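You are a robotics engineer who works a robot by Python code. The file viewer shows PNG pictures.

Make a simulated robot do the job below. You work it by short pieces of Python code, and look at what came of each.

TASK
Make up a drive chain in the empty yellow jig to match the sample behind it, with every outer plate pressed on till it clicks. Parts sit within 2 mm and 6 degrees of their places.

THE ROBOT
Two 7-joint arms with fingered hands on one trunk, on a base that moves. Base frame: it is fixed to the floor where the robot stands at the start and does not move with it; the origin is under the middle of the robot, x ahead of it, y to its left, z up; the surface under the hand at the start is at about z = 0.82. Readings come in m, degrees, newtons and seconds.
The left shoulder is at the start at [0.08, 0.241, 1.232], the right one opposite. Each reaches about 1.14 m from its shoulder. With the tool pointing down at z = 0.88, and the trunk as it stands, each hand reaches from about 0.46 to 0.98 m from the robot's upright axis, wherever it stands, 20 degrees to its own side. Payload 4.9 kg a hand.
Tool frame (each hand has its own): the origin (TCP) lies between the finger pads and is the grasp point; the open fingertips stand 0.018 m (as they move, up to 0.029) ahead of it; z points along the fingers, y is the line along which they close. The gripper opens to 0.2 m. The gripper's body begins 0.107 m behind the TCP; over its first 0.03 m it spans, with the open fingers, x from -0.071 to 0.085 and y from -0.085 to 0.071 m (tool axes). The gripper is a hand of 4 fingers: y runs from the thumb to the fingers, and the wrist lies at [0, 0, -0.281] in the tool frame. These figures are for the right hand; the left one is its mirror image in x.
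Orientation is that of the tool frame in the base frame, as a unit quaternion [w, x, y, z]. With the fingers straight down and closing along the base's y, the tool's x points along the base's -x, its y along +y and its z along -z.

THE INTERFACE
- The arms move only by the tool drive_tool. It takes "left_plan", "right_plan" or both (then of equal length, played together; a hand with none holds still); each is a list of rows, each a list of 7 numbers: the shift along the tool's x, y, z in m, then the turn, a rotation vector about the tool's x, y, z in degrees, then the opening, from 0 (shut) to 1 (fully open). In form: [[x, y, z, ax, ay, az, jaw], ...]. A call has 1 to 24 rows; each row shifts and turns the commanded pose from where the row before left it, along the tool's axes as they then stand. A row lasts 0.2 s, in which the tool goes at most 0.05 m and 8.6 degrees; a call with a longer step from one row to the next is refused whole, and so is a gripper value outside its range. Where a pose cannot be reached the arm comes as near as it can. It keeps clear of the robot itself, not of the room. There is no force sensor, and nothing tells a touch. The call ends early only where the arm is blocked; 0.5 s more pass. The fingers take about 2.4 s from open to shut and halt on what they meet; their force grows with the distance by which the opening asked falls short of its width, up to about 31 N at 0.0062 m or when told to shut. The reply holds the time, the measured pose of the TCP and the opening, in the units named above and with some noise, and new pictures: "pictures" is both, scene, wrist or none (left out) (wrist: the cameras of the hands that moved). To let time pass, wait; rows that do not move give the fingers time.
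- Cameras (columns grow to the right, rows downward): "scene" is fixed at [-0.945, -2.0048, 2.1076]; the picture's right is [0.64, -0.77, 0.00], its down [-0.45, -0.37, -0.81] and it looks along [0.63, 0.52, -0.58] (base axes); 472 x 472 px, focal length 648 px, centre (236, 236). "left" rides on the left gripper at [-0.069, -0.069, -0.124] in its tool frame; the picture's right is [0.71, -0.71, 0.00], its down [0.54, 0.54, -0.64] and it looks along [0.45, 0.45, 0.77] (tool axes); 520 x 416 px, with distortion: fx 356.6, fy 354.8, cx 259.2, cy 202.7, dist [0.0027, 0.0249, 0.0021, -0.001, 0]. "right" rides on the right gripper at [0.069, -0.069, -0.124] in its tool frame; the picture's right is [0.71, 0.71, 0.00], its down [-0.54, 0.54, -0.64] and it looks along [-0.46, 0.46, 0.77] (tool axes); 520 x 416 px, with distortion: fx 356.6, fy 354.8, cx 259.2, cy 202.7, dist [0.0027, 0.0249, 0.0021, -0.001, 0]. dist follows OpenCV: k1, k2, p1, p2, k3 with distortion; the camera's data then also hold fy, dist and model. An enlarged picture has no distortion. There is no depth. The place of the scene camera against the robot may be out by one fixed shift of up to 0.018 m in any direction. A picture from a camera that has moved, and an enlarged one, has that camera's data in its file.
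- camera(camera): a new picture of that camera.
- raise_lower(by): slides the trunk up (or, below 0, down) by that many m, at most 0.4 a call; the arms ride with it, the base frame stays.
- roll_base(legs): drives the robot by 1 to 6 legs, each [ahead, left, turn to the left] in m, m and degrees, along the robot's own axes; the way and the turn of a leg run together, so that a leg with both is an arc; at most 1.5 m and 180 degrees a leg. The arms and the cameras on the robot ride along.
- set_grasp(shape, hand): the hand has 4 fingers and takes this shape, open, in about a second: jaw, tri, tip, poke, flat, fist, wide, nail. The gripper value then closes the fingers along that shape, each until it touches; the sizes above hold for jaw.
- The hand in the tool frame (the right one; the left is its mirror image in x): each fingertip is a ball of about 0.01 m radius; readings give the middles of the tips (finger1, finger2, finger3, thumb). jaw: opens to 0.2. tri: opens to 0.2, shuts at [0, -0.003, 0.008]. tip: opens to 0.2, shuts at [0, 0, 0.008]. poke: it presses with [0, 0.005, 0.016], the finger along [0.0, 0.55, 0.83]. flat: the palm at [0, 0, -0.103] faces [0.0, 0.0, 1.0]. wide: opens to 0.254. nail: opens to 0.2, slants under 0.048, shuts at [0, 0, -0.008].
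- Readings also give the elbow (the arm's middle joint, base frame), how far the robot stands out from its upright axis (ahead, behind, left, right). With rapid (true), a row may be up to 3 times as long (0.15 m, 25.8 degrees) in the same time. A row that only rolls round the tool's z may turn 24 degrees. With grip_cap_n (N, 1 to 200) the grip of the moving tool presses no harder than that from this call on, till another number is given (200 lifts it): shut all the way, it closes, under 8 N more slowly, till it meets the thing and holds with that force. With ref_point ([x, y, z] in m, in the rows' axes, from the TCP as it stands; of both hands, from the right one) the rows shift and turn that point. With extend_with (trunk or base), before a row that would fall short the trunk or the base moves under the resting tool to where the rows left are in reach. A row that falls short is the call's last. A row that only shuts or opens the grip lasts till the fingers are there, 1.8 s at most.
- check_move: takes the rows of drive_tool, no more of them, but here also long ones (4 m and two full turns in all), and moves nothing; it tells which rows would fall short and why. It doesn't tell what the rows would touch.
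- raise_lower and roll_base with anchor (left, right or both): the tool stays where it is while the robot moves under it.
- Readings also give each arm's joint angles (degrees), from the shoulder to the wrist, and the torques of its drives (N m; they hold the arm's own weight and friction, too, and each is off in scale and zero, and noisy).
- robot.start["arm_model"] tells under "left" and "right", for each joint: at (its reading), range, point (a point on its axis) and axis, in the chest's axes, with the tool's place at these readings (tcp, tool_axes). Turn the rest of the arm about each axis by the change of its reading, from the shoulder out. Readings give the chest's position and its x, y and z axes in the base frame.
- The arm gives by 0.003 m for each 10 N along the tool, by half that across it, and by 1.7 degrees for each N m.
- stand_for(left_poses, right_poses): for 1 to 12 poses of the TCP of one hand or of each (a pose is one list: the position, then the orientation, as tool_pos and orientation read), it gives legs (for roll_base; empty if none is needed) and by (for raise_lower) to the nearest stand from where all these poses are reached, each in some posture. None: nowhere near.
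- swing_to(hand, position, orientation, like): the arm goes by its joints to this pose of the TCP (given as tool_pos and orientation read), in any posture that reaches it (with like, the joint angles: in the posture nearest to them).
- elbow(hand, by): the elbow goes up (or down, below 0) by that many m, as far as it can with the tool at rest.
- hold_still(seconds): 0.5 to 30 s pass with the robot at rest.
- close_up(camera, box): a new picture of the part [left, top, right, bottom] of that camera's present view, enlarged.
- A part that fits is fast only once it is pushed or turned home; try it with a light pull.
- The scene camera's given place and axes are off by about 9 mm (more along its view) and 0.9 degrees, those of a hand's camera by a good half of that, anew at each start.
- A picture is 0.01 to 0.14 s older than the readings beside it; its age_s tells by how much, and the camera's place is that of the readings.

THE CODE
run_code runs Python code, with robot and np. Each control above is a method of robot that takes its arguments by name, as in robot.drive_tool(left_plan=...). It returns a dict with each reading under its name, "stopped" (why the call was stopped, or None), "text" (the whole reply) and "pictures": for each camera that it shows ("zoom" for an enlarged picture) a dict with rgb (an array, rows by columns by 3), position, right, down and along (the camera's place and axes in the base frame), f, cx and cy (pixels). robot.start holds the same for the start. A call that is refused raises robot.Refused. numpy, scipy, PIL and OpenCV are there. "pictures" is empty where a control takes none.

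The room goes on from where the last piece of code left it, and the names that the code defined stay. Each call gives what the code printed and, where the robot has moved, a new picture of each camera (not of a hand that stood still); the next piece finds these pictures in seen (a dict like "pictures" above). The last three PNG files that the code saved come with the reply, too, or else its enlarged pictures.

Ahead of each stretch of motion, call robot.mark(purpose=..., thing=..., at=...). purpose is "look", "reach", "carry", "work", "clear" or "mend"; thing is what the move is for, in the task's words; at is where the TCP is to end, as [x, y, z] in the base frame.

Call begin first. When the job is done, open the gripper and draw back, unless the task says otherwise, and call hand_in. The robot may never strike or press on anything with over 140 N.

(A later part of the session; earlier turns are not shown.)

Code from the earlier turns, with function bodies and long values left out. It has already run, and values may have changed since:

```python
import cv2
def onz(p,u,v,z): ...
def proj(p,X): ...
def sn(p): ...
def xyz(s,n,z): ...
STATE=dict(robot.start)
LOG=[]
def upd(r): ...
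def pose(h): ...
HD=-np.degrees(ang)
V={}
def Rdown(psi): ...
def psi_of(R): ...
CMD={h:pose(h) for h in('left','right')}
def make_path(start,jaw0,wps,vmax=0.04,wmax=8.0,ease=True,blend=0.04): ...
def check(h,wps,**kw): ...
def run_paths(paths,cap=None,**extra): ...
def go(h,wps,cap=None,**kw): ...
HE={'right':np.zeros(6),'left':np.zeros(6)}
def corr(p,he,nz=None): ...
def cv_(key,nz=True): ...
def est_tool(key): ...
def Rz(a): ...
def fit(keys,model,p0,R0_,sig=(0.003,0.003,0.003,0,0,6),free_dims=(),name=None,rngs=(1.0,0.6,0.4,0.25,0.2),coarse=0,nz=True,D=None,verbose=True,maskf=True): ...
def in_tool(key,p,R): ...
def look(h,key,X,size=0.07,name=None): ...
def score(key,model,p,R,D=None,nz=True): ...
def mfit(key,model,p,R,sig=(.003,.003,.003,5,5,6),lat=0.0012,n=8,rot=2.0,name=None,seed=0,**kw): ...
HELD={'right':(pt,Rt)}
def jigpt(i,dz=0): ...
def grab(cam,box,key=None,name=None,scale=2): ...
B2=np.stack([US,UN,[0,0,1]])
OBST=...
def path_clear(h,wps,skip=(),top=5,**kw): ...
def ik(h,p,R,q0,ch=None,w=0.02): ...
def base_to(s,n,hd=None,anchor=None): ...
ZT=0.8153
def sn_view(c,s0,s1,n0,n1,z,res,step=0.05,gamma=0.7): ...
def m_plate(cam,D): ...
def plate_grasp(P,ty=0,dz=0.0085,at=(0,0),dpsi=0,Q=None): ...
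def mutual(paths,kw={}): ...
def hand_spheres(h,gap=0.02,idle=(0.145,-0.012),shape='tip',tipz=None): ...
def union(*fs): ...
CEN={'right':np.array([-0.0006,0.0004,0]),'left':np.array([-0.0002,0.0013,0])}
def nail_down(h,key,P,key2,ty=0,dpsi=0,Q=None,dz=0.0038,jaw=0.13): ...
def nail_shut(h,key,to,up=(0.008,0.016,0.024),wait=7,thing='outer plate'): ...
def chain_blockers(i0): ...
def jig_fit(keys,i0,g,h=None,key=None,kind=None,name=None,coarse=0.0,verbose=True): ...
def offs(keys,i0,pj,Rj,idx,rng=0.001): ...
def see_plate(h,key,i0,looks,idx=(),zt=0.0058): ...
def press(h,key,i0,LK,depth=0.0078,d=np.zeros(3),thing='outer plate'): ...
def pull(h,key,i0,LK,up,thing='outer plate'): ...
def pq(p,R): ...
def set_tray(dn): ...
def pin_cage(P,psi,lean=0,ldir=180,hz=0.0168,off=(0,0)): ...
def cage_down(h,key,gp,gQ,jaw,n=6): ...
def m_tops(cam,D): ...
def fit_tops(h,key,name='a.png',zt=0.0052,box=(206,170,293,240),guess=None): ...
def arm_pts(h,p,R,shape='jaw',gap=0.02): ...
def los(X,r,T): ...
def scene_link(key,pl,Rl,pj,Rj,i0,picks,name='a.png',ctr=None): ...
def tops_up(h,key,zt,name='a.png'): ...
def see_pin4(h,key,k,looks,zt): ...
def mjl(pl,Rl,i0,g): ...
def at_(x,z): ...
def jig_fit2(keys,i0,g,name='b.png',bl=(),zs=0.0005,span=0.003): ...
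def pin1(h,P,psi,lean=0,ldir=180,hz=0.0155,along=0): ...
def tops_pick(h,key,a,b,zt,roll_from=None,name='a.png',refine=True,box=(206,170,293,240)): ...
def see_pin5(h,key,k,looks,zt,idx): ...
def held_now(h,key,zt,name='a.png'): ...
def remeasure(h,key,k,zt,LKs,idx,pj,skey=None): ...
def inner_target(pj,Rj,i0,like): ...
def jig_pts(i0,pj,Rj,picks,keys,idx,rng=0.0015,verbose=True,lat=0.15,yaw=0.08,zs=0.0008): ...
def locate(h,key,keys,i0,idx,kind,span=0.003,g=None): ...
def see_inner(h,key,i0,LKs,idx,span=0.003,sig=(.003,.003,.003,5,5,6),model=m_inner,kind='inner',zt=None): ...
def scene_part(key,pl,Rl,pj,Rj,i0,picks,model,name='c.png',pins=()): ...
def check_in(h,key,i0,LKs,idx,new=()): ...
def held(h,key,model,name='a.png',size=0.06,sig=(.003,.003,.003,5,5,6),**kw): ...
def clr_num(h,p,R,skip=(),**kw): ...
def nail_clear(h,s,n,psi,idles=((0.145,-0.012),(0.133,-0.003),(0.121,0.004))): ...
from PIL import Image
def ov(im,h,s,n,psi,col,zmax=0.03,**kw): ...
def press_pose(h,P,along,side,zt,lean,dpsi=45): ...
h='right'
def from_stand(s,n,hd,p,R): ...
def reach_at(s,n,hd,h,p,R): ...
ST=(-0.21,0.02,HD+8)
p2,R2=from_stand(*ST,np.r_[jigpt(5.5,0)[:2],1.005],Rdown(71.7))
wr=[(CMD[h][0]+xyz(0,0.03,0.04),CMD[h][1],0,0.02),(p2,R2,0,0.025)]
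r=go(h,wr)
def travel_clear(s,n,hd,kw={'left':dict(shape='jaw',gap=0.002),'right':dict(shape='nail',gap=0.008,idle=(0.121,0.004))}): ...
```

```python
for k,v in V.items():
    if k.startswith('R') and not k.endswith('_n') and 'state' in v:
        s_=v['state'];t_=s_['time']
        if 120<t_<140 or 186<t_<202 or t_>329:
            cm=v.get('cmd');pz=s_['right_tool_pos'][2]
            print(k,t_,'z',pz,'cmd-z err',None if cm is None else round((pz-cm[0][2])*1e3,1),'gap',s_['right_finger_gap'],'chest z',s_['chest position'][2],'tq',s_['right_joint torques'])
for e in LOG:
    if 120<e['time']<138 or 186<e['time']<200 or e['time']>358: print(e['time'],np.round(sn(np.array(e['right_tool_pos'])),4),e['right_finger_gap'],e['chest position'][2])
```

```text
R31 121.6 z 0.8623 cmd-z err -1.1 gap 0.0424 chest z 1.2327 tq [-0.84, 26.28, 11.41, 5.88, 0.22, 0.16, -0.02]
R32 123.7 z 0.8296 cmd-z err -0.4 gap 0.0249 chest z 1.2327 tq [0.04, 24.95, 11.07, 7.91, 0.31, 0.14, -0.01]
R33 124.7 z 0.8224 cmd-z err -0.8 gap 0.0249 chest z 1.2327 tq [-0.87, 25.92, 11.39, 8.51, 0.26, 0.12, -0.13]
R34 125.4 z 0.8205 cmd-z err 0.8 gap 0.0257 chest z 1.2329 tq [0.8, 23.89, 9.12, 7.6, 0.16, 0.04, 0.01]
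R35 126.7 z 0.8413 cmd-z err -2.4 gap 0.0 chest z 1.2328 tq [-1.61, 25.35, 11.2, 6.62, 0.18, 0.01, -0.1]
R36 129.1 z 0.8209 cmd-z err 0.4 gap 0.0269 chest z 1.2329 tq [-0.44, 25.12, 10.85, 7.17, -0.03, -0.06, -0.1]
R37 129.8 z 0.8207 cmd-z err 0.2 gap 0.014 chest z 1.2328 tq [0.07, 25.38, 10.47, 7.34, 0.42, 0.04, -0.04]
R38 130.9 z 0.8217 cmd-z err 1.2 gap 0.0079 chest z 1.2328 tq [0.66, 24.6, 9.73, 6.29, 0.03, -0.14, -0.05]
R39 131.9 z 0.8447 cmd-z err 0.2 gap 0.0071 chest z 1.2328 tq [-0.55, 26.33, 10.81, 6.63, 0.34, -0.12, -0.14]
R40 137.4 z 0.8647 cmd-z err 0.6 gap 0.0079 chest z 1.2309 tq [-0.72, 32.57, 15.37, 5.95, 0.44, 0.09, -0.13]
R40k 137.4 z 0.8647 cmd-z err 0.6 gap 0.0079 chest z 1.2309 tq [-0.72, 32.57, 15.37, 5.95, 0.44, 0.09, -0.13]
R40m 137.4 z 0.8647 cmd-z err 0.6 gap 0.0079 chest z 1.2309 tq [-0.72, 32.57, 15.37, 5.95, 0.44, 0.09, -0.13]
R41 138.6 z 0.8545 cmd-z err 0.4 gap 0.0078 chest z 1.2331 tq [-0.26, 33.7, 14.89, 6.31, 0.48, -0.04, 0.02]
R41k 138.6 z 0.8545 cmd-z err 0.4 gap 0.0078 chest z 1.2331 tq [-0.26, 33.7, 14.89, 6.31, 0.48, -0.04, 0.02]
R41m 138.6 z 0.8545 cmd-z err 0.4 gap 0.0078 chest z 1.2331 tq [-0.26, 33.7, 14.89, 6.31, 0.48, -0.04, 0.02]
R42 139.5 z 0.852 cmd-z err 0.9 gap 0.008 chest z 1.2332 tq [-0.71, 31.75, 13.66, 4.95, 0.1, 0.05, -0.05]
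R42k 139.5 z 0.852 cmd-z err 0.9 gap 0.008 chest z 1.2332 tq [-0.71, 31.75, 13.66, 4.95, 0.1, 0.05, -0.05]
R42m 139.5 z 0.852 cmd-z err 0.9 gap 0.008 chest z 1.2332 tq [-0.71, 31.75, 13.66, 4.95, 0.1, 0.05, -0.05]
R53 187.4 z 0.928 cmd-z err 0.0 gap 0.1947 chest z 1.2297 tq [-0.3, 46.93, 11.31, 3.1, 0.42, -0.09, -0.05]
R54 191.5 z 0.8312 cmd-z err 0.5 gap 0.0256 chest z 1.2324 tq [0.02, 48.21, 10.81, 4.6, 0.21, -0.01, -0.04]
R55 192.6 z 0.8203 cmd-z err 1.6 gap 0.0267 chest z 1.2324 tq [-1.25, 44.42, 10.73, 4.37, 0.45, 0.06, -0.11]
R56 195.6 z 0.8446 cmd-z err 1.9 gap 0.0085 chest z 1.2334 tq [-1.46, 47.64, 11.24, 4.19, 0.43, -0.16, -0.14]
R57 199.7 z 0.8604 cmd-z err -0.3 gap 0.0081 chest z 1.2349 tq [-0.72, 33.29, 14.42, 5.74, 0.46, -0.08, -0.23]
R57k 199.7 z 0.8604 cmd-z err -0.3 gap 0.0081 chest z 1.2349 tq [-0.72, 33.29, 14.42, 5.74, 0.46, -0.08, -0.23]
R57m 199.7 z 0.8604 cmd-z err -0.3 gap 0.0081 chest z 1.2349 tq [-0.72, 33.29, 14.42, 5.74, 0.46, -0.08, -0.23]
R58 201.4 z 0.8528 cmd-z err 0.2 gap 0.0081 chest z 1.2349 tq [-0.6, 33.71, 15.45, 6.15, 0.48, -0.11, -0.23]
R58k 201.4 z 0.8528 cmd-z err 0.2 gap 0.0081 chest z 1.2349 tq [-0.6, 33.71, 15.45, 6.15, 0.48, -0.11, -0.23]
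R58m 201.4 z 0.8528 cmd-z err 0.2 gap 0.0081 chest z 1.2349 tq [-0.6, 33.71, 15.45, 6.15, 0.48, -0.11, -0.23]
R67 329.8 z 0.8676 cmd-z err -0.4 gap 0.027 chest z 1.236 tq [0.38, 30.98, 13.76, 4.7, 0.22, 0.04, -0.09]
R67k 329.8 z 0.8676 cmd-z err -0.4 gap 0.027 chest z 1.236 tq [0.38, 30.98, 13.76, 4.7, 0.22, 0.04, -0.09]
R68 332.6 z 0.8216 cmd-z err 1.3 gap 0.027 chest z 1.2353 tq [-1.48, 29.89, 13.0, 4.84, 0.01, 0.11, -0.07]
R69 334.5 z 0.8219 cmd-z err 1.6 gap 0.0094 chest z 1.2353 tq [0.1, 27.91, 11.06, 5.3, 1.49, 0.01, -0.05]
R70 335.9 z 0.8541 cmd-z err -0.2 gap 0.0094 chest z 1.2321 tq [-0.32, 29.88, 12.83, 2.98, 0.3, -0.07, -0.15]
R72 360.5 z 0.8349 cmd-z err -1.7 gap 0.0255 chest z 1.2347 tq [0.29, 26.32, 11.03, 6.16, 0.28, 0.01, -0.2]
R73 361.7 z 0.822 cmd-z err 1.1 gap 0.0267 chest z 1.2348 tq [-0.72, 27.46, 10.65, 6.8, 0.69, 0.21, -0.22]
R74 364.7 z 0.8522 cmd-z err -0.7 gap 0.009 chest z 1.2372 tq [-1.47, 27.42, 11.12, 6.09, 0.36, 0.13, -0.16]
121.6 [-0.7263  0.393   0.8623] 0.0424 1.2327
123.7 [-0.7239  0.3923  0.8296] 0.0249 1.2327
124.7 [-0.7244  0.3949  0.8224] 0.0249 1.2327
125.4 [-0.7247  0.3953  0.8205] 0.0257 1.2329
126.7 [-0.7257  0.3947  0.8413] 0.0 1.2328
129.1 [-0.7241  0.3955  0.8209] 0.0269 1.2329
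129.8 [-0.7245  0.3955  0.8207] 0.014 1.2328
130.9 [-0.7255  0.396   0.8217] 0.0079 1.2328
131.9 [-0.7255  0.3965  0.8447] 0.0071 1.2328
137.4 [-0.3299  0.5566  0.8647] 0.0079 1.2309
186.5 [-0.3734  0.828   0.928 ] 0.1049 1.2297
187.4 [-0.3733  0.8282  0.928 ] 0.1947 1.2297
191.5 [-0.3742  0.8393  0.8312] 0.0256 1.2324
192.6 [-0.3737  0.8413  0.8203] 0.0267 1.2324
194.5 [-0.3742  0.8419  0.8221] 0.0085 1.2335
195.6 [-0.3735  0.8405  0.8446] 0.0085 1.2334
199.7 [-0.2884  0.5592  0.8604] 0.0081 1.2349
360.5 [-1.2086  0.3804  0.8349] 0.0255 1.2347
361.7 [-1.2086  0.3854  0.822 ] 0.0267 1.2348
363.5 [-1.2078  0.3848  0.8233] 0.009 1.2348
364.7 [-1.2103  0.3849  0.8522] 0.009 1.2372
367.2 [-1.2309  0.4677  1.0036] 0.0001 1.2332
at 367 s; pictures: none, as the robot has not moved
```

```python
def refit(key,z=0.0055,free=False,yaw=0):
    t,E=est_tool(key);p=t+E@np.array([-0.0005,0.0003,z]);R=E@np.diag([1.,-1,-1])@Rz(yaw)
    if not free: R=Rz(psi_of(R))
    best=None
    rng=np.random.default_rng(0)
    for i in range(10):
        q=fit(key,m_plate,p+rng.normal(size=3)*0.001*(i>0),R,sig=(.003,.003,.003,3,3,4) if free else (.003,.003,.003,0,0,4),verbose=False,coarse=0.003)
        sc=score(key,m_plate,*q)
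        if best is None or sc>best[0]: best=(sc,q)
    q=fit(key,m_plate,*best[1],sig=(.003,.003,.003,3,3,4) if free else (.003,.003,.003,0,0,4),rngs=(0.3,0.2,0.2),verbose=False)
    pt,Rt=in_tool(key,*q);print(key,'score %.2f'%best[0],np.round(pt*1e3,2),'up',np.round(Rt[:,2],3),'tool z axis',np.round(sn(E[:,2]),3))
for k in ['R34','R36','R37','R55','R73']: refit(k,yaw=-5 if k=='R73' else 0)
for k in ['R38','R39','R56','R69','R70','R74']: refit(k,free=True)
def toolcrop(key,w=0.05):
    """common window of the hand camera"""
    c=V[key];n=V.get(key+'_n');t,E=est_tool(key);cc=cv_(key)
    g=np.linspace(-w/2,w/2,500);A,B=np.meshgrid(g,g)
    co=E.T@(cc['position']-t);ax=np.array([0,0,0.0055])-co;ax/=np.linalg.norm(ax);e1=np.array([0.707,0.707,0]);e1-=ax*(e1@ax);e1/=np.linalg.norm(e1);e2=np.cross(ax,e1)
    P=(np.array([0,0,0.0055])+A.reshape(-1,1)*e1+B.reshape(-1,1)*e2)@E.T+t
    uv=proj(cc,P).astype(np.float32).reshape(500,500,2)
    im=cv2.remap(c['rgb'],uv[...,0]-.5,uv[...,1]-.5,cv2.INTER_CUBIC);im=np.ascontiguousarray((255*(im/255.)**0.55).astype(np.uint8))
    for q in range(0,500,50): cv2.line(im,(q,0),(q,8),(255,255,0));cv2.line(im,(0,q),(8,q),(255,255,0))
    for q in range(0,500,50):
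        for q2 in range(0,500,50): cv2.circle(im,(q,q2),1,(255,255,0),-1)
    cv2.putText(im,key,(10,25),0,0.7,(0,255,0));return im
Image.fromarray(np.vstack([np.hstack([toolcrop('R39'),toolcrop('R56')]),np.hstack([toolcrop('R70'),toolcrop('R74')])])).save('a.png')
```

```text
R34 score 0.94 [-0.57 -0.4   5.11] up [ 0.038 -0.003 -0.999] tool z axis [ 0.021  0.032 -0.999]
R36 score 0.93 [-0.9  -0.16  5.18] up [ 0.038 -0.005 -0.999] tool z axis [ 0.022  0.031 -0.999]
R37 score 0.95 [-0.69 -0.54  4.84] up [ 0.038 -0.004 -0.999] tool z axis [ 0.022  0.031 -0.999]
R55 score 0.93 [ 0.21 -0.21  5.33] up [ 0.003  0.002 -1.   ] tool z axis [ 0.003  0.    -1.   ]
R73 score 0.86 [-0.95 -0.64  5.16] up [-0.002 -0.001 -1.   ] tool z axis [-0.002 -0.002 -1.   ]
R38 score 0.96 [-0.81  0.92  6.02] up [ 0.04  -0.014 -0.999] tool z axis [ 0.022  0.036 -0.999]
R39 score 0.91 [-0.62  0.72  6.11] up [ 0.035  0.017 -0.999] tool z axis [ 0.022  0.035 -0.999]
R56 score 0.82 [-0.14  0.19  5.69] up [-0.003 -0.002 -1.   ] tool z axis [ 0.001  0.003 -1.   ]
R69 score 0.91 [0.07 0.07 5.43] up [ 0.002 -0.008 -1.   ] tool z axis [ 0.008  0.013 -1.   ]
R70 score 0.87 [-0.19  0.36  5.9 ] up [ 0.007 -0.005 -1.   ] tool z axis [ 0.003  0.003 -1.   ]
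R74 score 0.79 [-1.09  0.    5.31] up [-0.006  0.021 -1.   ] tool z axis [-0.002  0.001 -1.   ]
at 367 s; pictures: a.png
```

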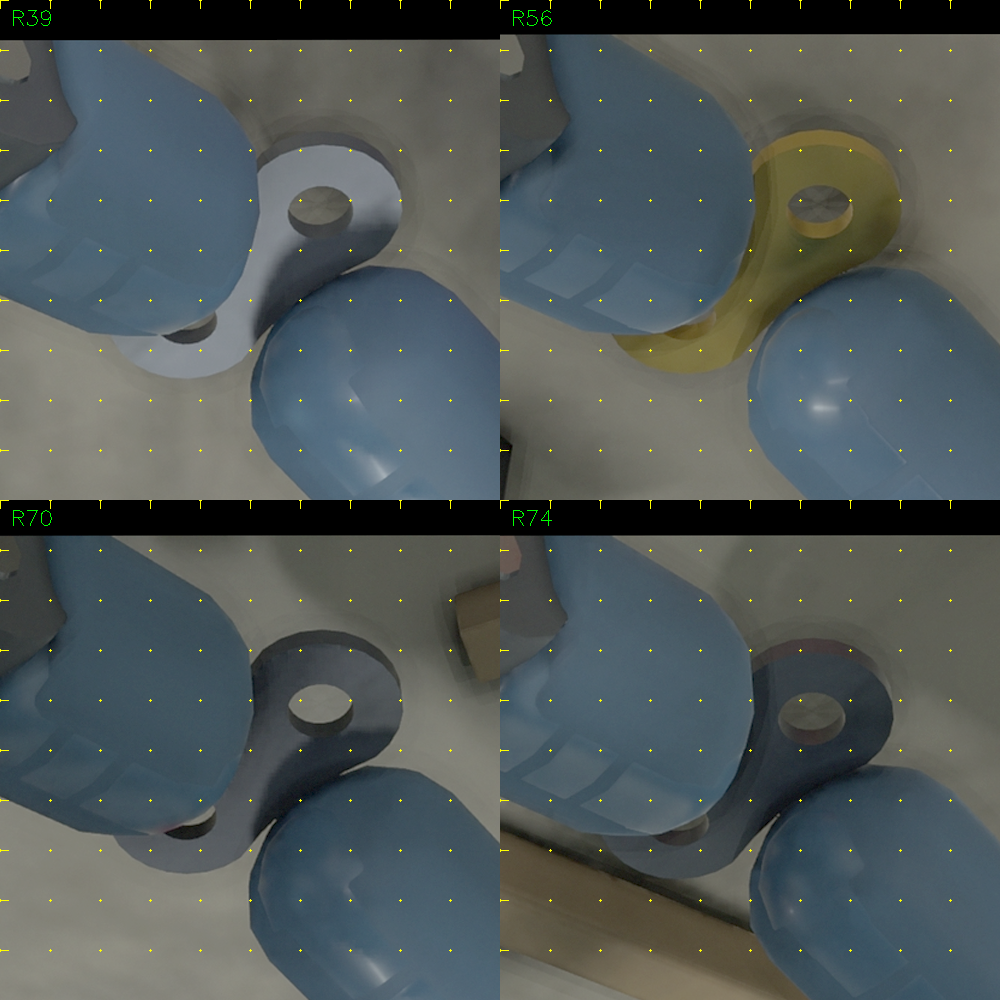

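```python
h='right'
c=robot.camera(camera=h)['pictures'][h];c['state']=dict(STATE);V['R75_n']=c;cc=corr(c,HE[h])
a=onz(cc,232,43,ZT+0.0024);b=onz(cc,247,21,ZT+0.0024);print(sn(a),sn(b),np.linalg.norm(a-b))
look(h,'R75',(a+b)/2,0.09)
O4=mfit('R75',m_plate,(a+b)/2-[0,0,0.001],Rz(np.degrees(np.arctan2(*(b-a)[[1,0]]))),sig=(.003,.003,.001,0,0,6),name='b.png',coarse=0.004)
s0,s1,n0,n1,res=-1.56,-1.10,0.33,0.70,0.0005
Image.fromarray(sn_view(corr(V['R75_n'],HE[h]),s0,s1,n0,n1,ZT+0.004,res)).save('a.png')
s_,n_,_=sn(O4[0])
print([(psi,round(nail_clear(h,s_,n_,psi)[0]*1e3),nail_clear(h,s_,n_,psi)[1]) for psi in range(20,130,5)])
```

```text
[-1.23043186  0.44134753  0.8177    ] [-1.20969526  0.44154787  0.8177    ] 0.020737567564464116
score 0.89 fit ['R75'] sn [-1.2207  0.4419  0.8152] psi 66.76 tilt [0. 0.] inl 128/131 sd [0.03 0.1  0.41 0.15] {}
[(20, -13, 'sprocket'), (25, -7, 'sprocket'), (30, -6, 'nut3'), (35, -12, 'nut3'), (40, -12, 'nut3'), (45, -14, 'disc'), (50, -24, 'disc'), (55, -33, 'disc'), (60, -43, 'disc'), (65, -44, 'disc'), (70, -44, 'disc'), (75, -44, 'disc'), (80, -44, 'disc'), (85, -37, 'disc'), (90, -27, 'disc'), (95, -17, 'disc'), (100, -8, 'disc'), (105, -5, 'wheel'), (110, -12, 'wheel'), (115, -16, 'wheel'), (120, -17, 'wheel'), (125, -13, 'wheel')]
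at 367 s; pictures: b.png, a.png
```

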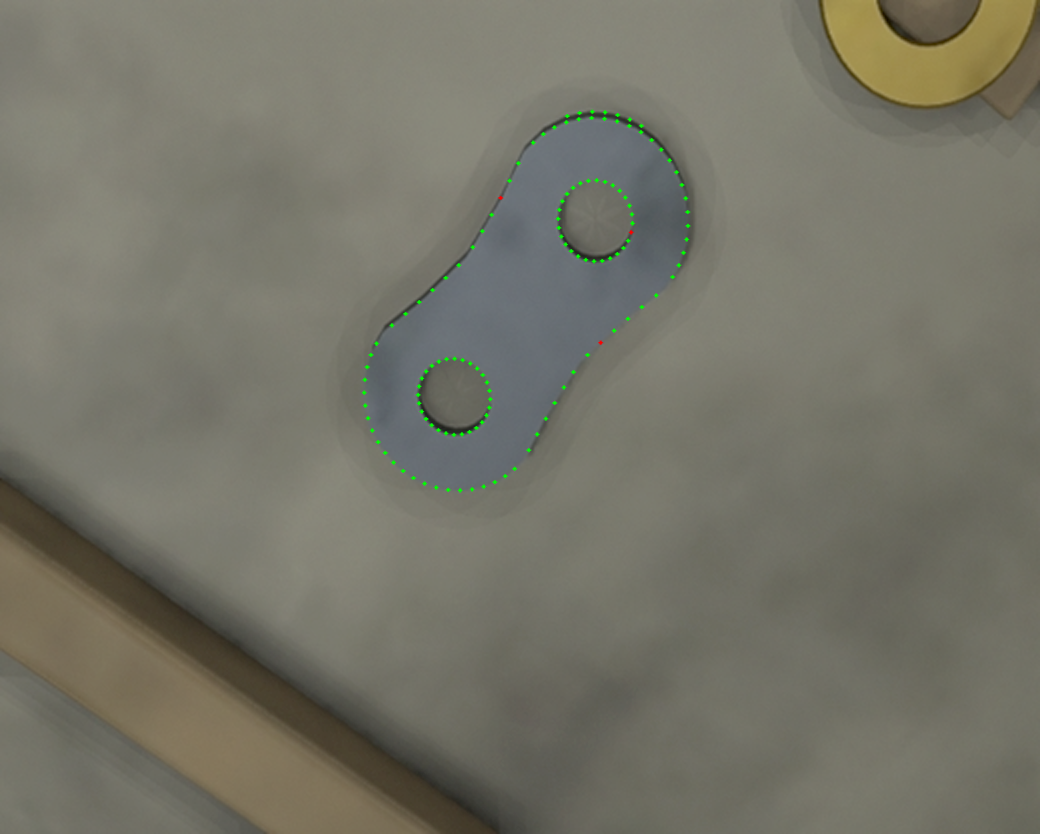

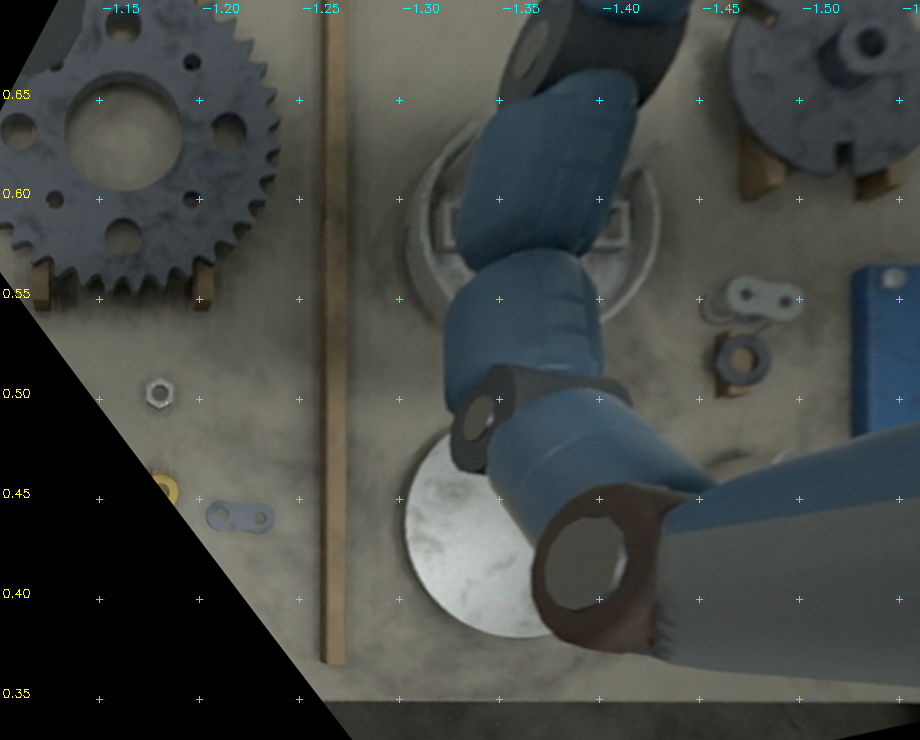

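```python
res_=[]
for s in np.arange(-1.235,-1.195,0.005):
    for n in np.arange(0.385,0.535,0.005):
        for psi in np.arange(-18,162,4):
            cl,k=nail_clear('right',s,n,psi,idles=((0.145,-0.012),(0.134,-0.004)))
            if cl>0.003: res_.append((round(cl*1e3,1),k,round(float(s),3),round(float(n),3),int(psi)))
res_.sort(reverse=True)
for ps in sorted(set(x[4] for x in res_)): print([x for x in res_ if x[4]==ps][:3])
```

```text
[(5.0, 'sleeve', -1.195, 0.385, 22), (3.5, 'nut3', -1.2, 0.385, 22)]
[(8.0, 'nut1', -1.2, 0.385, 26), (6.6, 'sleeve', -1.195, 0.385, 26), (5.9, 'sleeve', -1.2, 0.39, 26)]
[(8.0, 'sleeve', -1.2, 0.39, 30), (7.8, 'nut1', -1.205, 0.39, 30), (7.7, 'sleeve', -1.205, 0.395, 30)]
[(9.5, 'strip2', -1.21, 0.4, 34), (7.1, 'sleeve', -1.21, 0.405, 34), (7.1, 'nut1', -1.21, 0.395, 34)]
[(7.3, 'strip2', -1.215, 0.415, 38), (7.3, 'strip2', -1.215, 0.41, 38), (7.3, 'strip2', -1.215, 0.405, 38)]
[(9.1, 'sleeve', -1.215, 0.42, 42), (8.9, 'rest2', -1.215, 0.415, 42), (6.6, 'sleeve', -1.215, 0.425, 42)]
[(3.9, 'rest2', -1.215, 0.42, 46), (3.9, 'disc', -1.22, 0.42, 46), (3.5, 'strip2', -1.225, 0.415, 46)]
[(4.9, 'rest2', -1.195, 0.385, 54), (3.4, 'rest2', -1.2, 0.385, 54)]
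[(12.2, 'rest2', -1.2, 0.385, 58), (11.4, 'rest2', -1.205, 0.385, 58), (11.3, 'nut2', -1.195, 0.385, 58)]
[(8.7, 'disc', -1.2, 0.385, 62), (8.4, 'nut2', -1.195, 0.385, 62), (7.5, 'disc', -1.205, 0.385, 62)]
[(3.1, 'disc', -1.195, 0.395, 114)]
[(3.4, 'sleeve', -1.21, 0.385, 122), (3.3, 'strip2', -1.21, 0.39, 122)]
[(6.9, 'strip2', -1.195, 0.41, 142), (4.6, 'nut1', -1.195, 0.415, 142)]
[(5.6, 'nut1', -1.195, 0.415, 146), (5.0, 'sleeve', -1.195, 0.41, 146)]
at 367 s; pictures: none, as the robot has not moved
```

```python
op=((0.145,-0.012),)
s_,n_,_=sn(O4[0])
print([(psi,round(nail_clear(h,s_,n_,psi,op)[0]*1e3),nail_clear(h,s_,n_,psi,op)[1]) for psi in range(26,54,2)])
for ds,dn in[(0.002,-0.003),(0.003,-0.005)]: print([(psi,round(nail_clear(h,s_+ds,n_+dn,psi,op)[0]*1e3),nail_clear(h,s_+ds,n_+dn,psi,op)[1]) for psi in range(32,48,2)])
for s in(-1.218,-1.214,-1.21):
    for n in (0.415,0.42,0.425): print(s,n,[(psi,round(nail_clear(h,s,n,psi)[0]*1e3),nail_clear(h,s,n,psi)[1]) for psi in (38,40,42,44)])
c=corr(V['R67k_n'],HE['right'])
s0,s1,n0,n1,res=-1.42,-1.02,0.33,0.58,0.0004
im=sn_view(c,s0,s1,n0,n1,ZT+0.004,res);im2=sn_view(corr(V['R75_n'],HE[h]),s0,s1,n0,n1,ZT+0.004,res)
k=int((s1+1.19)/res);im[:,k:]=im2[:,k:]
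ov(im,'right',s_,n_,38,(0,255,0),0.012,gap=0.026,shape='nail',idle=(0.145,-0.012))
ov(im,'right',-1.215,0.418,42,(255,0,0),0.012,gap=0.026,shape='nail',idle=(0.133,-0.003))
Image.fromarray(im).save('a.png')
```

```text
[(26, -7, 'sprocket'), (28, -6, 'sprocket'), (30, -4, 'sprocket'), (32, -1, 'strip2'), (34, 0, 'strip2'), (36, 1, 'strip2'), (38, 2, 'strip2'), (40, -1, 'disc'), (42, -5, 'disc'), (44, -10, 'disc'), (46, -13, 'disc'), (48, -18, 'disc'), (50, -20, 'disc'), (52, -23, 'disc')]
[(32, -3, 'sleeve'), (34, -2, 'sleeve'), (36, 0, 'sleeve'), (38, 2, 'sleeve'), (40, 3, 'disc'), (42, -2, 'disc'), (44, -6, 'disc'), (46, -11, 'disc')]
[(32, -4, 'sleeve'), (34, -3, 'sleeve'), (36, -1, 'sleeve'), (38, 1, 'sleeve'), (40, 3, 'sleeve'), (42, 0, 'disc'), (44, -4, 'disc'), (46, -9, 'disc')]
-1.218 0.415 [(38, 0, 'nut1'), (40, -2, 'nut1'), (42, -4, 'nut1'), (44, -4, 'nut1')]
-1.218 0.42 [(38, 0, 'nut3'), (40, 2, 'nut1'), (42, 0, 'nut1'), (44, -2, 'nut1')]
-1.218 0.425 [(38, -4, 'nut3'), (40, -1, 'nut3'), (42, 3, 'nut3'), (44, 1, 'nut1')]
-1.214 0.415 [(38, 1, 'nut1'), (40, -1, 'nut1'), (42, -2, 'nut1'), (44, -2, 'nut1')]
-1.214 0.42 [(38, 2, 'nut3'), (40, 3, 'nut1'), (42, 1, 'nut1'), (44, 1, 'nut1')]
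-1.214 0.425 [(38, -2, 'nut3'), (40, 2, 'nut3'), (42, 5, 'nut1'), (44, 3, 'nut1')]
-1.21 0.415 [(38, 2, 'nut1'), (40, 2, 'nut1'), (42, 1, 'nut1'), (44, 0, 'nut1')]
-1.21 0.42 [(38, 1, 'sleeve'), (40, 3, 'sleeve'), (42, 4, 'nut1'), (44, 3, 'nut1')]
-1.21 0.425 [(38, -2, 'sleeve'), (40, 0, 'sleeve'), (42, 2, 'sleeve'), (44, 4, 'sleeve')]
at 367 s; pictures: a.png
```

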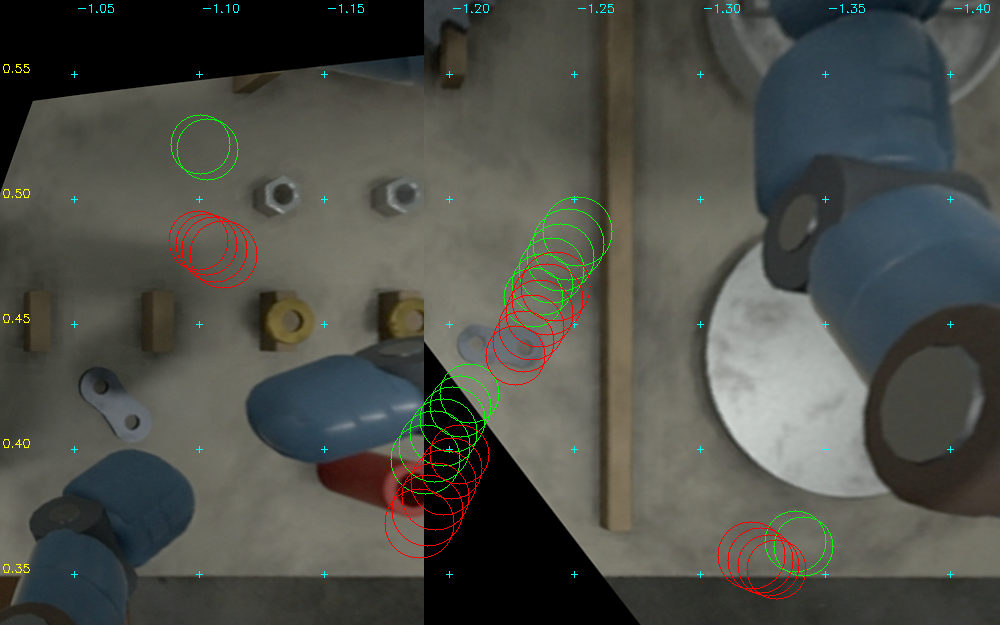

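```python
Pq=(xyz(s_+0.0008,n_-0.001,ZT+0.0015),O4[1])
gp,gQ=plate_grasp(Pq,dz=0.0038,at=CEN[h][:2],dpsi=38.5-psi_of(O4[1]))
robot.mark(purpose='mend',thing='dropped outer plate',at=list(gp))
wr=[(gp+[0,0,0.075],gQ,0.13),(gp+[0,0,0.018],gQ,0.13,0.018)]
print(path_clear(h,wr,shape='nail'),check(h,wr)[:30])
r=go(h,wr);print(r[h+'_fingertips'])
look(h,'R76',O4[0],0.08)
O4=mfit('R76',m_plate,*O4,sig=(.003,.003,.002,0,0,4),name='a.png',coarse=0.005)
print(np.round(in_tool('R76',*O4)[0]*1e3,2))
```

```text
8 rows; disc 9 sleeve 10 strip2 16 sprocket 25 nut2 25 every row is in reach
right fi
right t 369.1 sn [-1.2191  0.44    0.838 ] err mm [-0.8  0.3 -0.6] deg [0.18 0.18 0.29] gap 0.0254 j [42.1, 88.3, -105.7, 128.7, 78.7, -78.8, 120.5]
[[0.1455, -0.0001, -0.0124], [0.0006, 0.0212, -0.0082], [-0.1458, 0.0004, -0.0127], [-0.0002, -0.0223, -0.0083]]
score 0.89 fit ['R76'] sn [-1.22    0.4408  0.8163] psi 66.69 tilt [0. 0.] inl 127/132 sd [0.03 0.14 0.2  0.13] {}
[-0.27  0.24 22.57]
at 369 s; pictures: scene, right, a.png
```

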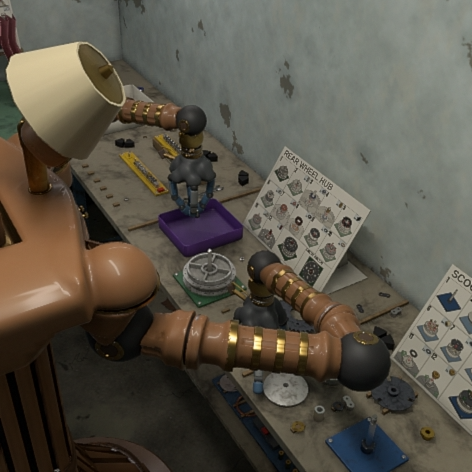

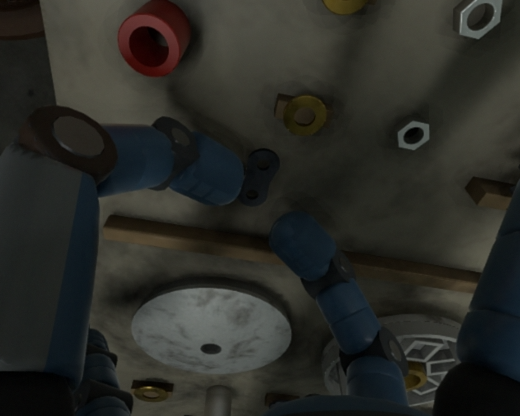

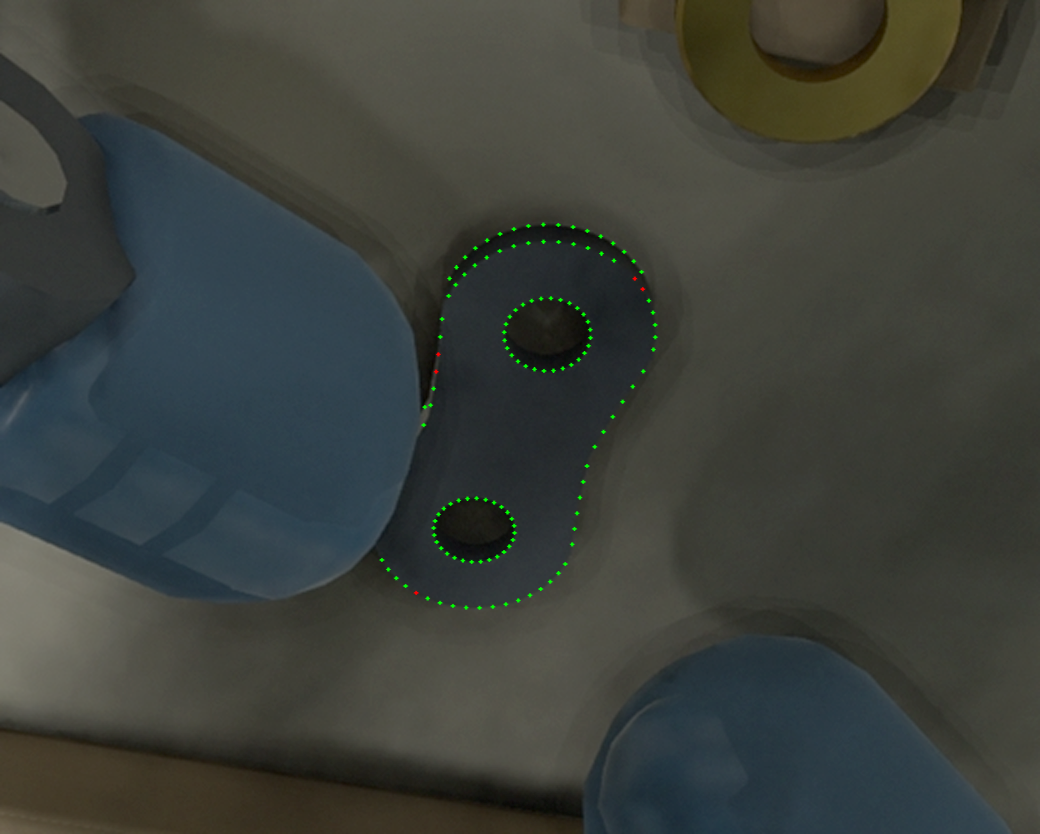

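```python
O4b=nail_down(h,'R76',O4,'R77',dpsi=38.5-psi_of(O4[1]),dz=0.0050)
```

```text
right t 370.5 sn [-1.2181  0.4391  0.822 ] err mm [-1.5  1.2  1. ] deg [-0.06  0.16  0.14] gap 0.0258 j [41.7, 86.9, -107.4, 128.1, 76.2, -78.5, 121.5]
[[0.1455, -0.0001, -0.0124], [0.0006, 0.0212, -0.0082], [-0.1458, 0.0004, -0.0127], [0.0001, -0.0224, -0.0076]]
score 0.86 fit ['R77'] sn [-1.2201  0.4402  0.8158] psi 66.78 tilt [0. 0.] inl 142/146 sd [0.02 0.12 0.15 0.11] {}
in tool [-0.66  0.63  5.27]
at 371 s; pictures: scene, right, a.png
```

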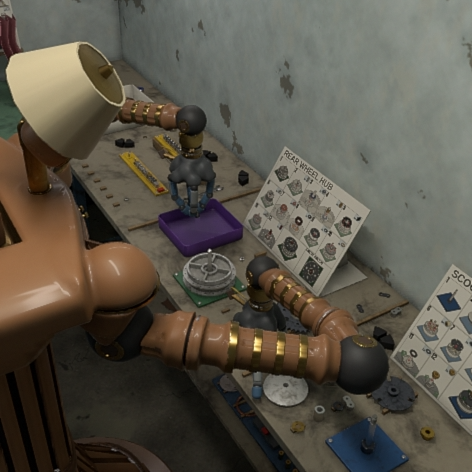

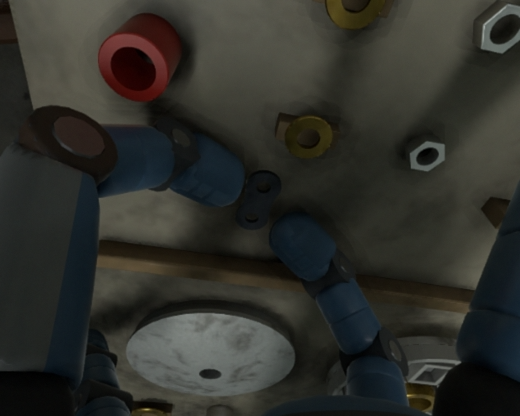

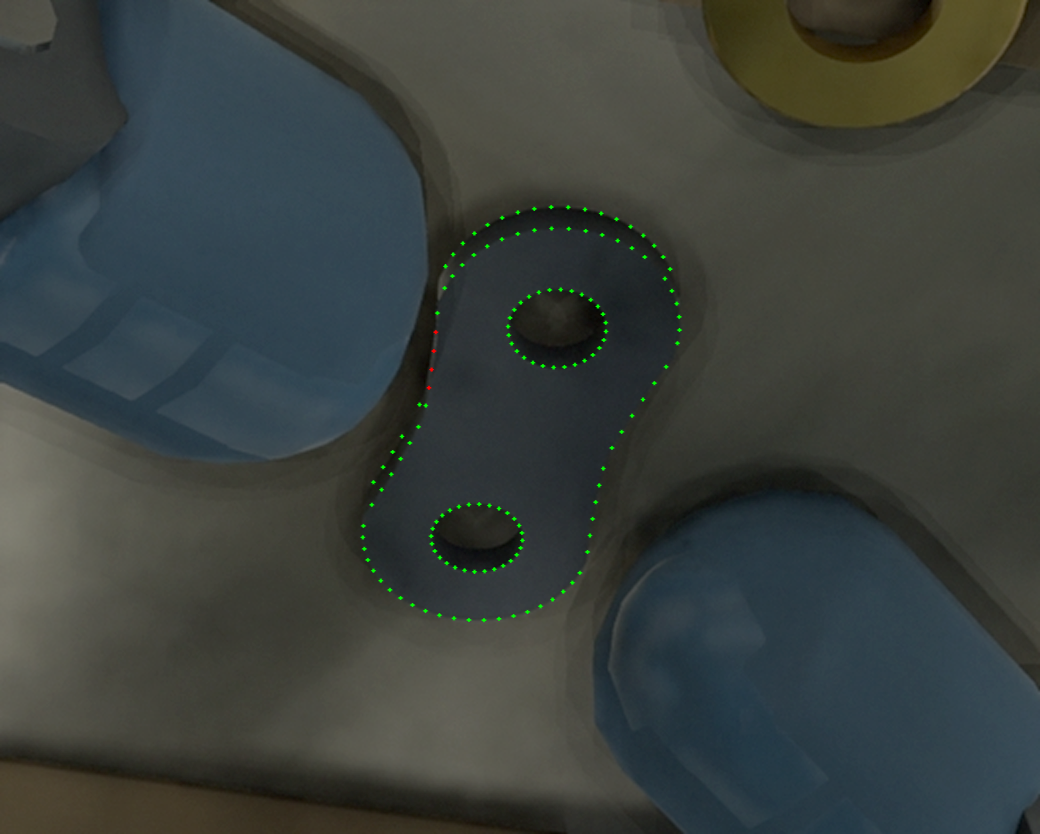

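```python
p,R=CMD[h];r=run_paths({h:[(p,R,0)]*7},cap=5);print(r[h+'_fingertips'])
BOX=[215,160,305,232]
grab(h,BOX,'R78a');refit('R78a',free=True)
robot.mark(purpose='carry',thing='outer plate',at=list(jigpt(5.5,0.02)))
r=run_paths({h:[(p+[0,0,z],R,0) for z in (0.005,0.011,0.016)]});print(r[h+'_fingertips'])
grab(h,BOX,'R78b');refit('R78b',free=True)
for k in 'cd':
    r=upd(robot.hold_still(seconds=1.5));print(r['time'],r[h+'_finger_gap'],r[h+'_fingertips'])
    grab(h,BOX,'R78'+k);refit('R78'+k,free=True)
Image.fromarray(np.vstack([np.hstack([toolcrop('R78a'),toolcrop('R78b')]),np.hstack([toolcrop('R78c'),toolcrop('R78d')])])).save('a.png')
```

```text
right t 372.4 sn [-1.2169  0.4403  0.8215] err mm [0.1 2.  0.5] deg [-0.13  0.01  0.14] gap 0.0077 j [41.8, 87.0, -107.3, 128.2, 76.3, -78.5, 121.4]
[[0.1351, 0.0001, -0.0054], [0.0006, 0.0148, -0.0071], [-0.1362, 0.0008, -0.005], [-0.0001, -0.0136, -0.0066]]
R78a score 0.70 [-3.03  0.13  5.87] up [-0.005 -0.004 -1.   ] tool z axis [-0.003  0.004 -1.   ]
right t 373.5 sn [-1.2163  0.4397  0.8372] err mm [-0.3  2.7  0.2] deg [-0.17  0.12  0.14] gap 0.0078 j [41.7, 87.9, -106.0, 128.7, 77.8, -79.1, 121.7]
[[0.1215, -0.0002, 0.0038], [0.0006, 0.0148, -0.0071], [-0.1283, -0.0003, 0.0009], [-0.0001, -0.0136, -0.0066]]
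R78b score 0.82 [-2.88 -0.03  5.6 ] up [-0.01   0.004 -1.   ] tool z axis [-0.003  0.002 -1.   ]
375.0 0.0078 [[0.1215, -0.0002, 0.0038], [0.0006, 0.0148, -0.0071], [-0.1272, 0.0001, 0.0014], [-0.0001, -0.0136, -0.0066]]
R78c score 0.81 [-2.9   0.    5.64] up [-0.009  0.004 -1.   ] tool z axis [-0.003  0.002 -1.   ]
376.5 0.0078 [[0.1215, -0.0002, 0.0038], [0.0006, 0.0148, -0.0071], [-0.1272, 0.0001, 0.0014], [-0.0001, -0.0136, -0.0066]]
R78d score 0.82 [-2.85 -0.06  5.55] up [-0.01   0.005 -1.   ] tool z axis [-0.003  0.002 -1.   ]
at 377 s; pictures: scene, right, a.png
```

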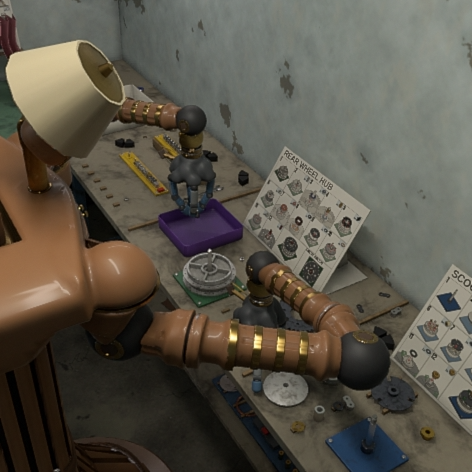

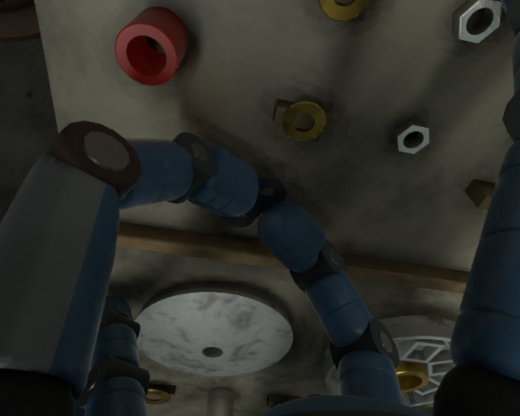

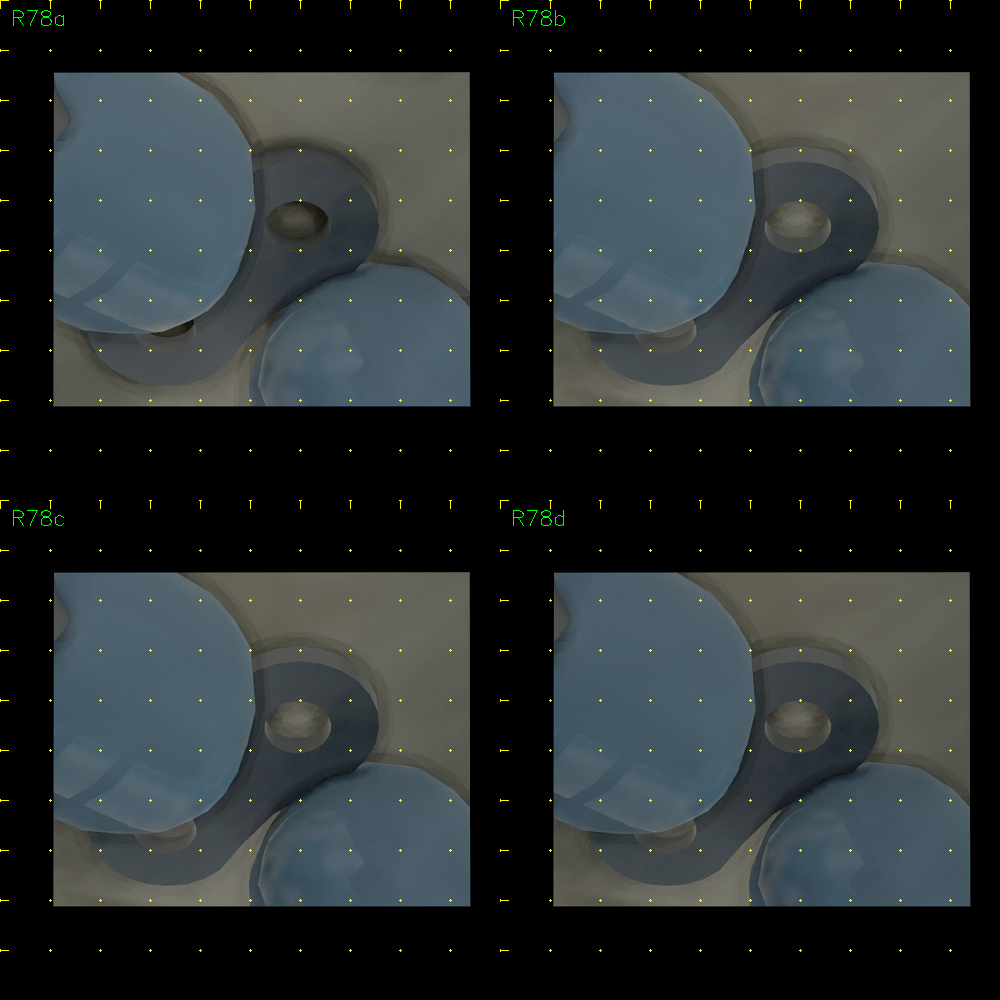

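```python
HELD[h]=(np.array([-0.00287,0,0.0056]),np.diag([1.,-1,-1]))
res=0.002;S_,N_=np.meshgrid(np.arange(0.1,-1.3,-res),np.arange(0.96,0.33,-res));Hh=np.zeros(S_.shape)
for z in np.arange(0.003,0.25,0.006):
    P=np.c_[S_.ravel(),N_.ravel(),np.full(S_.size,ZT+z)]
    d=np.min([f(P) for k,f in OBST.items()],0).reshape(S_.shape);Hh[d<=0.001]=z
im=cv2.applyColorMap(np.clip(Hh/0.15*255,0,255).astype(np.uint8),cv2.COLORMAP_JET)[...,::-1].copy()
im=cv2.resize(im,None,fx=1.5,fy=1.5,interpolation=cv2.INTER_NEAREST)
for s in np.arange(-1.2,0.1,0.1): cv2.putText(im,'%.1f'%s,(int((0.1-s)/res*1.5),12),0,0.4,(255,255,255))
for n in np.arange(0.4,0.95,0.1): cv2.putText(im,'%.1f'%n,(2,int((0.96-n)/res*1.5)),0,0.4,(255,255,255))
Image.fromarray(im).save('a.png')
for nm,(s,n) in dict(hub=(-0.87,0.473),tray=(-0.70,0.56),spro=(-1.16,0.6)).items(): print(nm,Hh[int((0.96-n)/res)-30:int((0.96-n)/res)+30,int((0.1-s)/res)-5:int((0.1-s)/res)+5].max())
for s,n,z in[(-0.80,0.47,1.03),(-0.88,0.50,1.05),(-0.90,0.55,1.05),(-0.86,0.55,1.05),(-0.84,0.6,1.05)]:
    X,r_,qq,e,el=arm_pts('left',xyz(s,n,z),Rdown(-55));print(s,n,np.round(qq),np.round(sn(el),3))
print(sn(np.array(STATE['left_elbow'])))
```

```text
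hub 0.06900000000000002
tray 0.0
spro 0.015000000000000003
-0.8 0.47 [ 68.  91. -80. 127.  97. -98. -67.] [-0.466  0.231  1.251]
-0.88 0.5 [ 56.  94. -79. 123.  99. -97. -59.] [-0.518  0.307  1.271]
-0.9 0.55 [ 50.  94. -80. 114.  98. -97. -62.] [-0.547  0.34   1.272]
-0.86 0.55 [ 55.  93. -80. 115.  97. -98. -66.] [-0.524  0.315  1.269]
-0.84 0.6 [ 53.  94. -81. 106.  96. -98. -73.] [-0.534  0.326  1.269]
[-0.46677296  0.22425522  1.2581    ]
at 377 s; pictures: a.png
```

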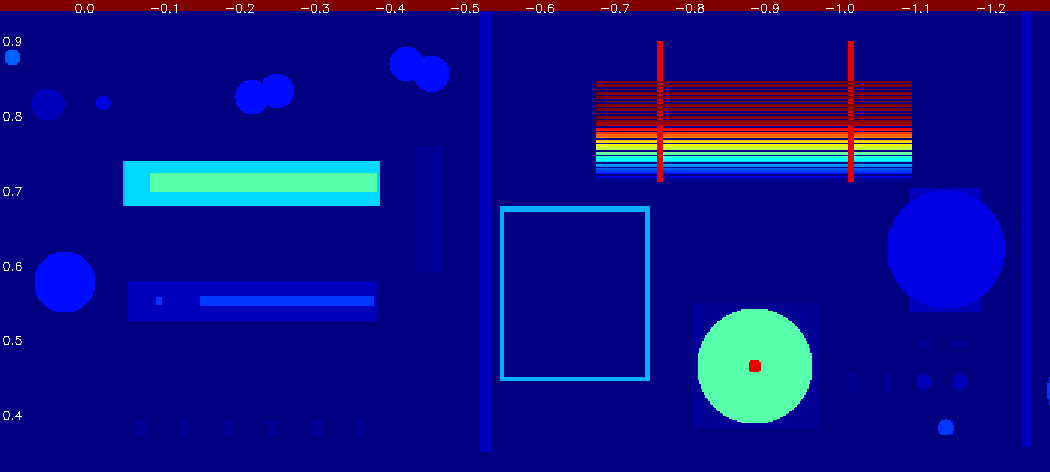

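```python
ST=(-0.23,0.02,HD+5)
p,R=CMD['right']
wr=[(p+[0,0,0.05],R,0,0.01),(xyz(-1.215,0.565,0.905),Rdown(66.7),0,0.014)]
wl=[(xyz(-0.87,0.52,1.04),Rdown(-62),0,0.01)]
pl=make_path(CMD['left'],0,wl,wmax=4);pr=make_path(CMD['right'],0,wr,wmax=4)
print(path_clear('right',wr,shape='nail',idle=(0.121,0.004)),mutual({'left':pl,'right':pr},{'left':dict(shape='jaw'),'right':dict(shape='nail')}))
robot.mark(purpose='carry',thing='outer plate',at=list(jigpt(5.5,0.02)))
r=run_paths({'left':pl,'right':pr});print(r['right_fingertips'],r['left_fingertips'])
grab('right',BOX,'R79');refit('R79',free=True)
travel_clear(*ST)
```

```text
16 rows; nut3 -0 disc 2 sleeve 18 strip2 22 nut2 25 0.1953518183098293
left t 380.8 sn [-0.8714  0.5197  1.041 ] err mm [-0.7 -1.3  1. ] deg [0.   0.   0.15] gap 0.0025 j [56.7, 93.0, -79.5, 120.9, 97.6, -97.3, -68.4]
right t 380.8 sn [-1.2149  0.5641  0.9039] err mm [-0.8  0.4 -1.1] deg [-0.29 -0.19  0.04] gap 0.0078 j [37.7, 92.8, -98.2, 111.3, 89.1, -81.4, 78.2]
[[0.1215, -0.0002, 0.0038], [0.0006, 0.0148, -0.0071], [-0.1272, 0.0001, 0.0014], [-0.0001, -0.0136, -0.0066]] [[-0.0117, 0.0, 0.0082], [-0.0011, 0.0112, 0.0083], [0.0096, 0.0008, 0.0077], [0.0001, -0.0106, 0.0083]]
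R79 score 0.79 [-3.01  0.12  5.88] up [-0.007  0.006 -1.   ] tool z axis [-0.002  0.004 -1.   ]
left cloths 52 axle 72 hub 132 white 141
right hub 16 purple 19 sample chain 19 axle 32
at 381 s; pictures: scene, right, left, 1153_zoom.png
```

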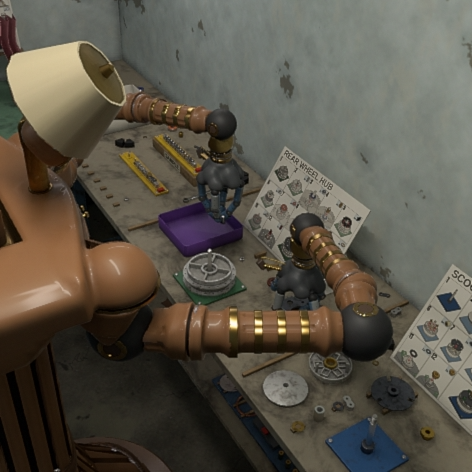

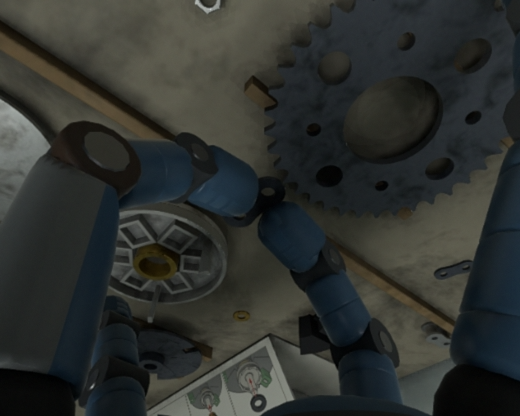

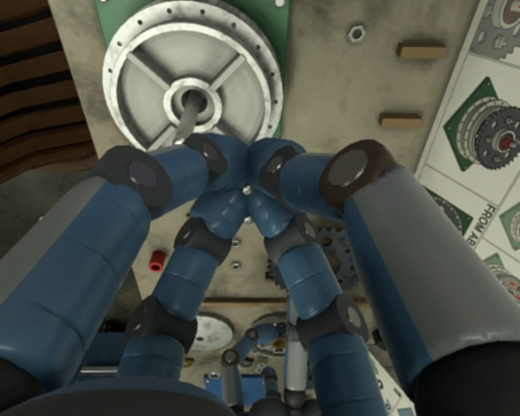

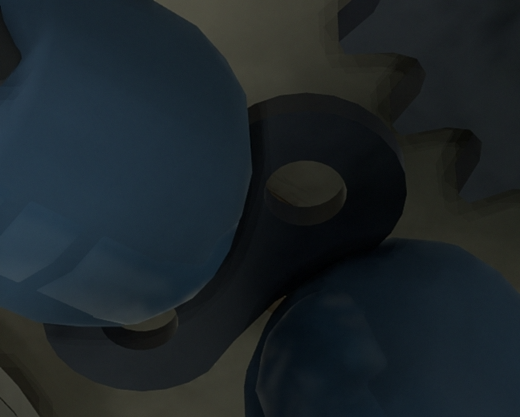

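```python
r=base_to(*ST);print(r['stopped'],r['right_finger_gap'],r['right_fingertips'],r['left_finger_gap'])
print(sn(CMD['right'][0]),psi_of(CMD['right'][1]),sn(CMD['left'][0]),psi_of(CMD['left'][1]))
grab('right',BOX,'R80');refit('R80',free=True)
c=robot.camera(camera='right')['pictures']['right'];c['state']=dict(STATE);V['R80_n']=c
c=robot.camera(camera='left')['pictures']['left'];c['state']=dict(STATE);V['L89_n']=c
```

```text
leg [0.116 0.879 5.183]
base [-0.229  0.019  0.   ] -12.4 t 385.8
None 0.0078 [[0.1215, -0.0002, 0.0038], [0.0006, 0.0148, -0.0071], [-0.1272, 0.0001, 0.0014], [-0.0001, -0.0136, -0.0066]] 0.0022
[-0.27397394  0.64869077  0.90427141] 72.47303186277679 [0.06325716 0.56889263 1.04190648] -56.32858591190783
R80 score 0.85 [-2.96  0.08  5.77] up [-0.008  0.001 -1.   ] tool z axis [-0.002  0.003 -1.   ]
at 386 s; pictures: scene, right, left, 1158_zoom.png
```

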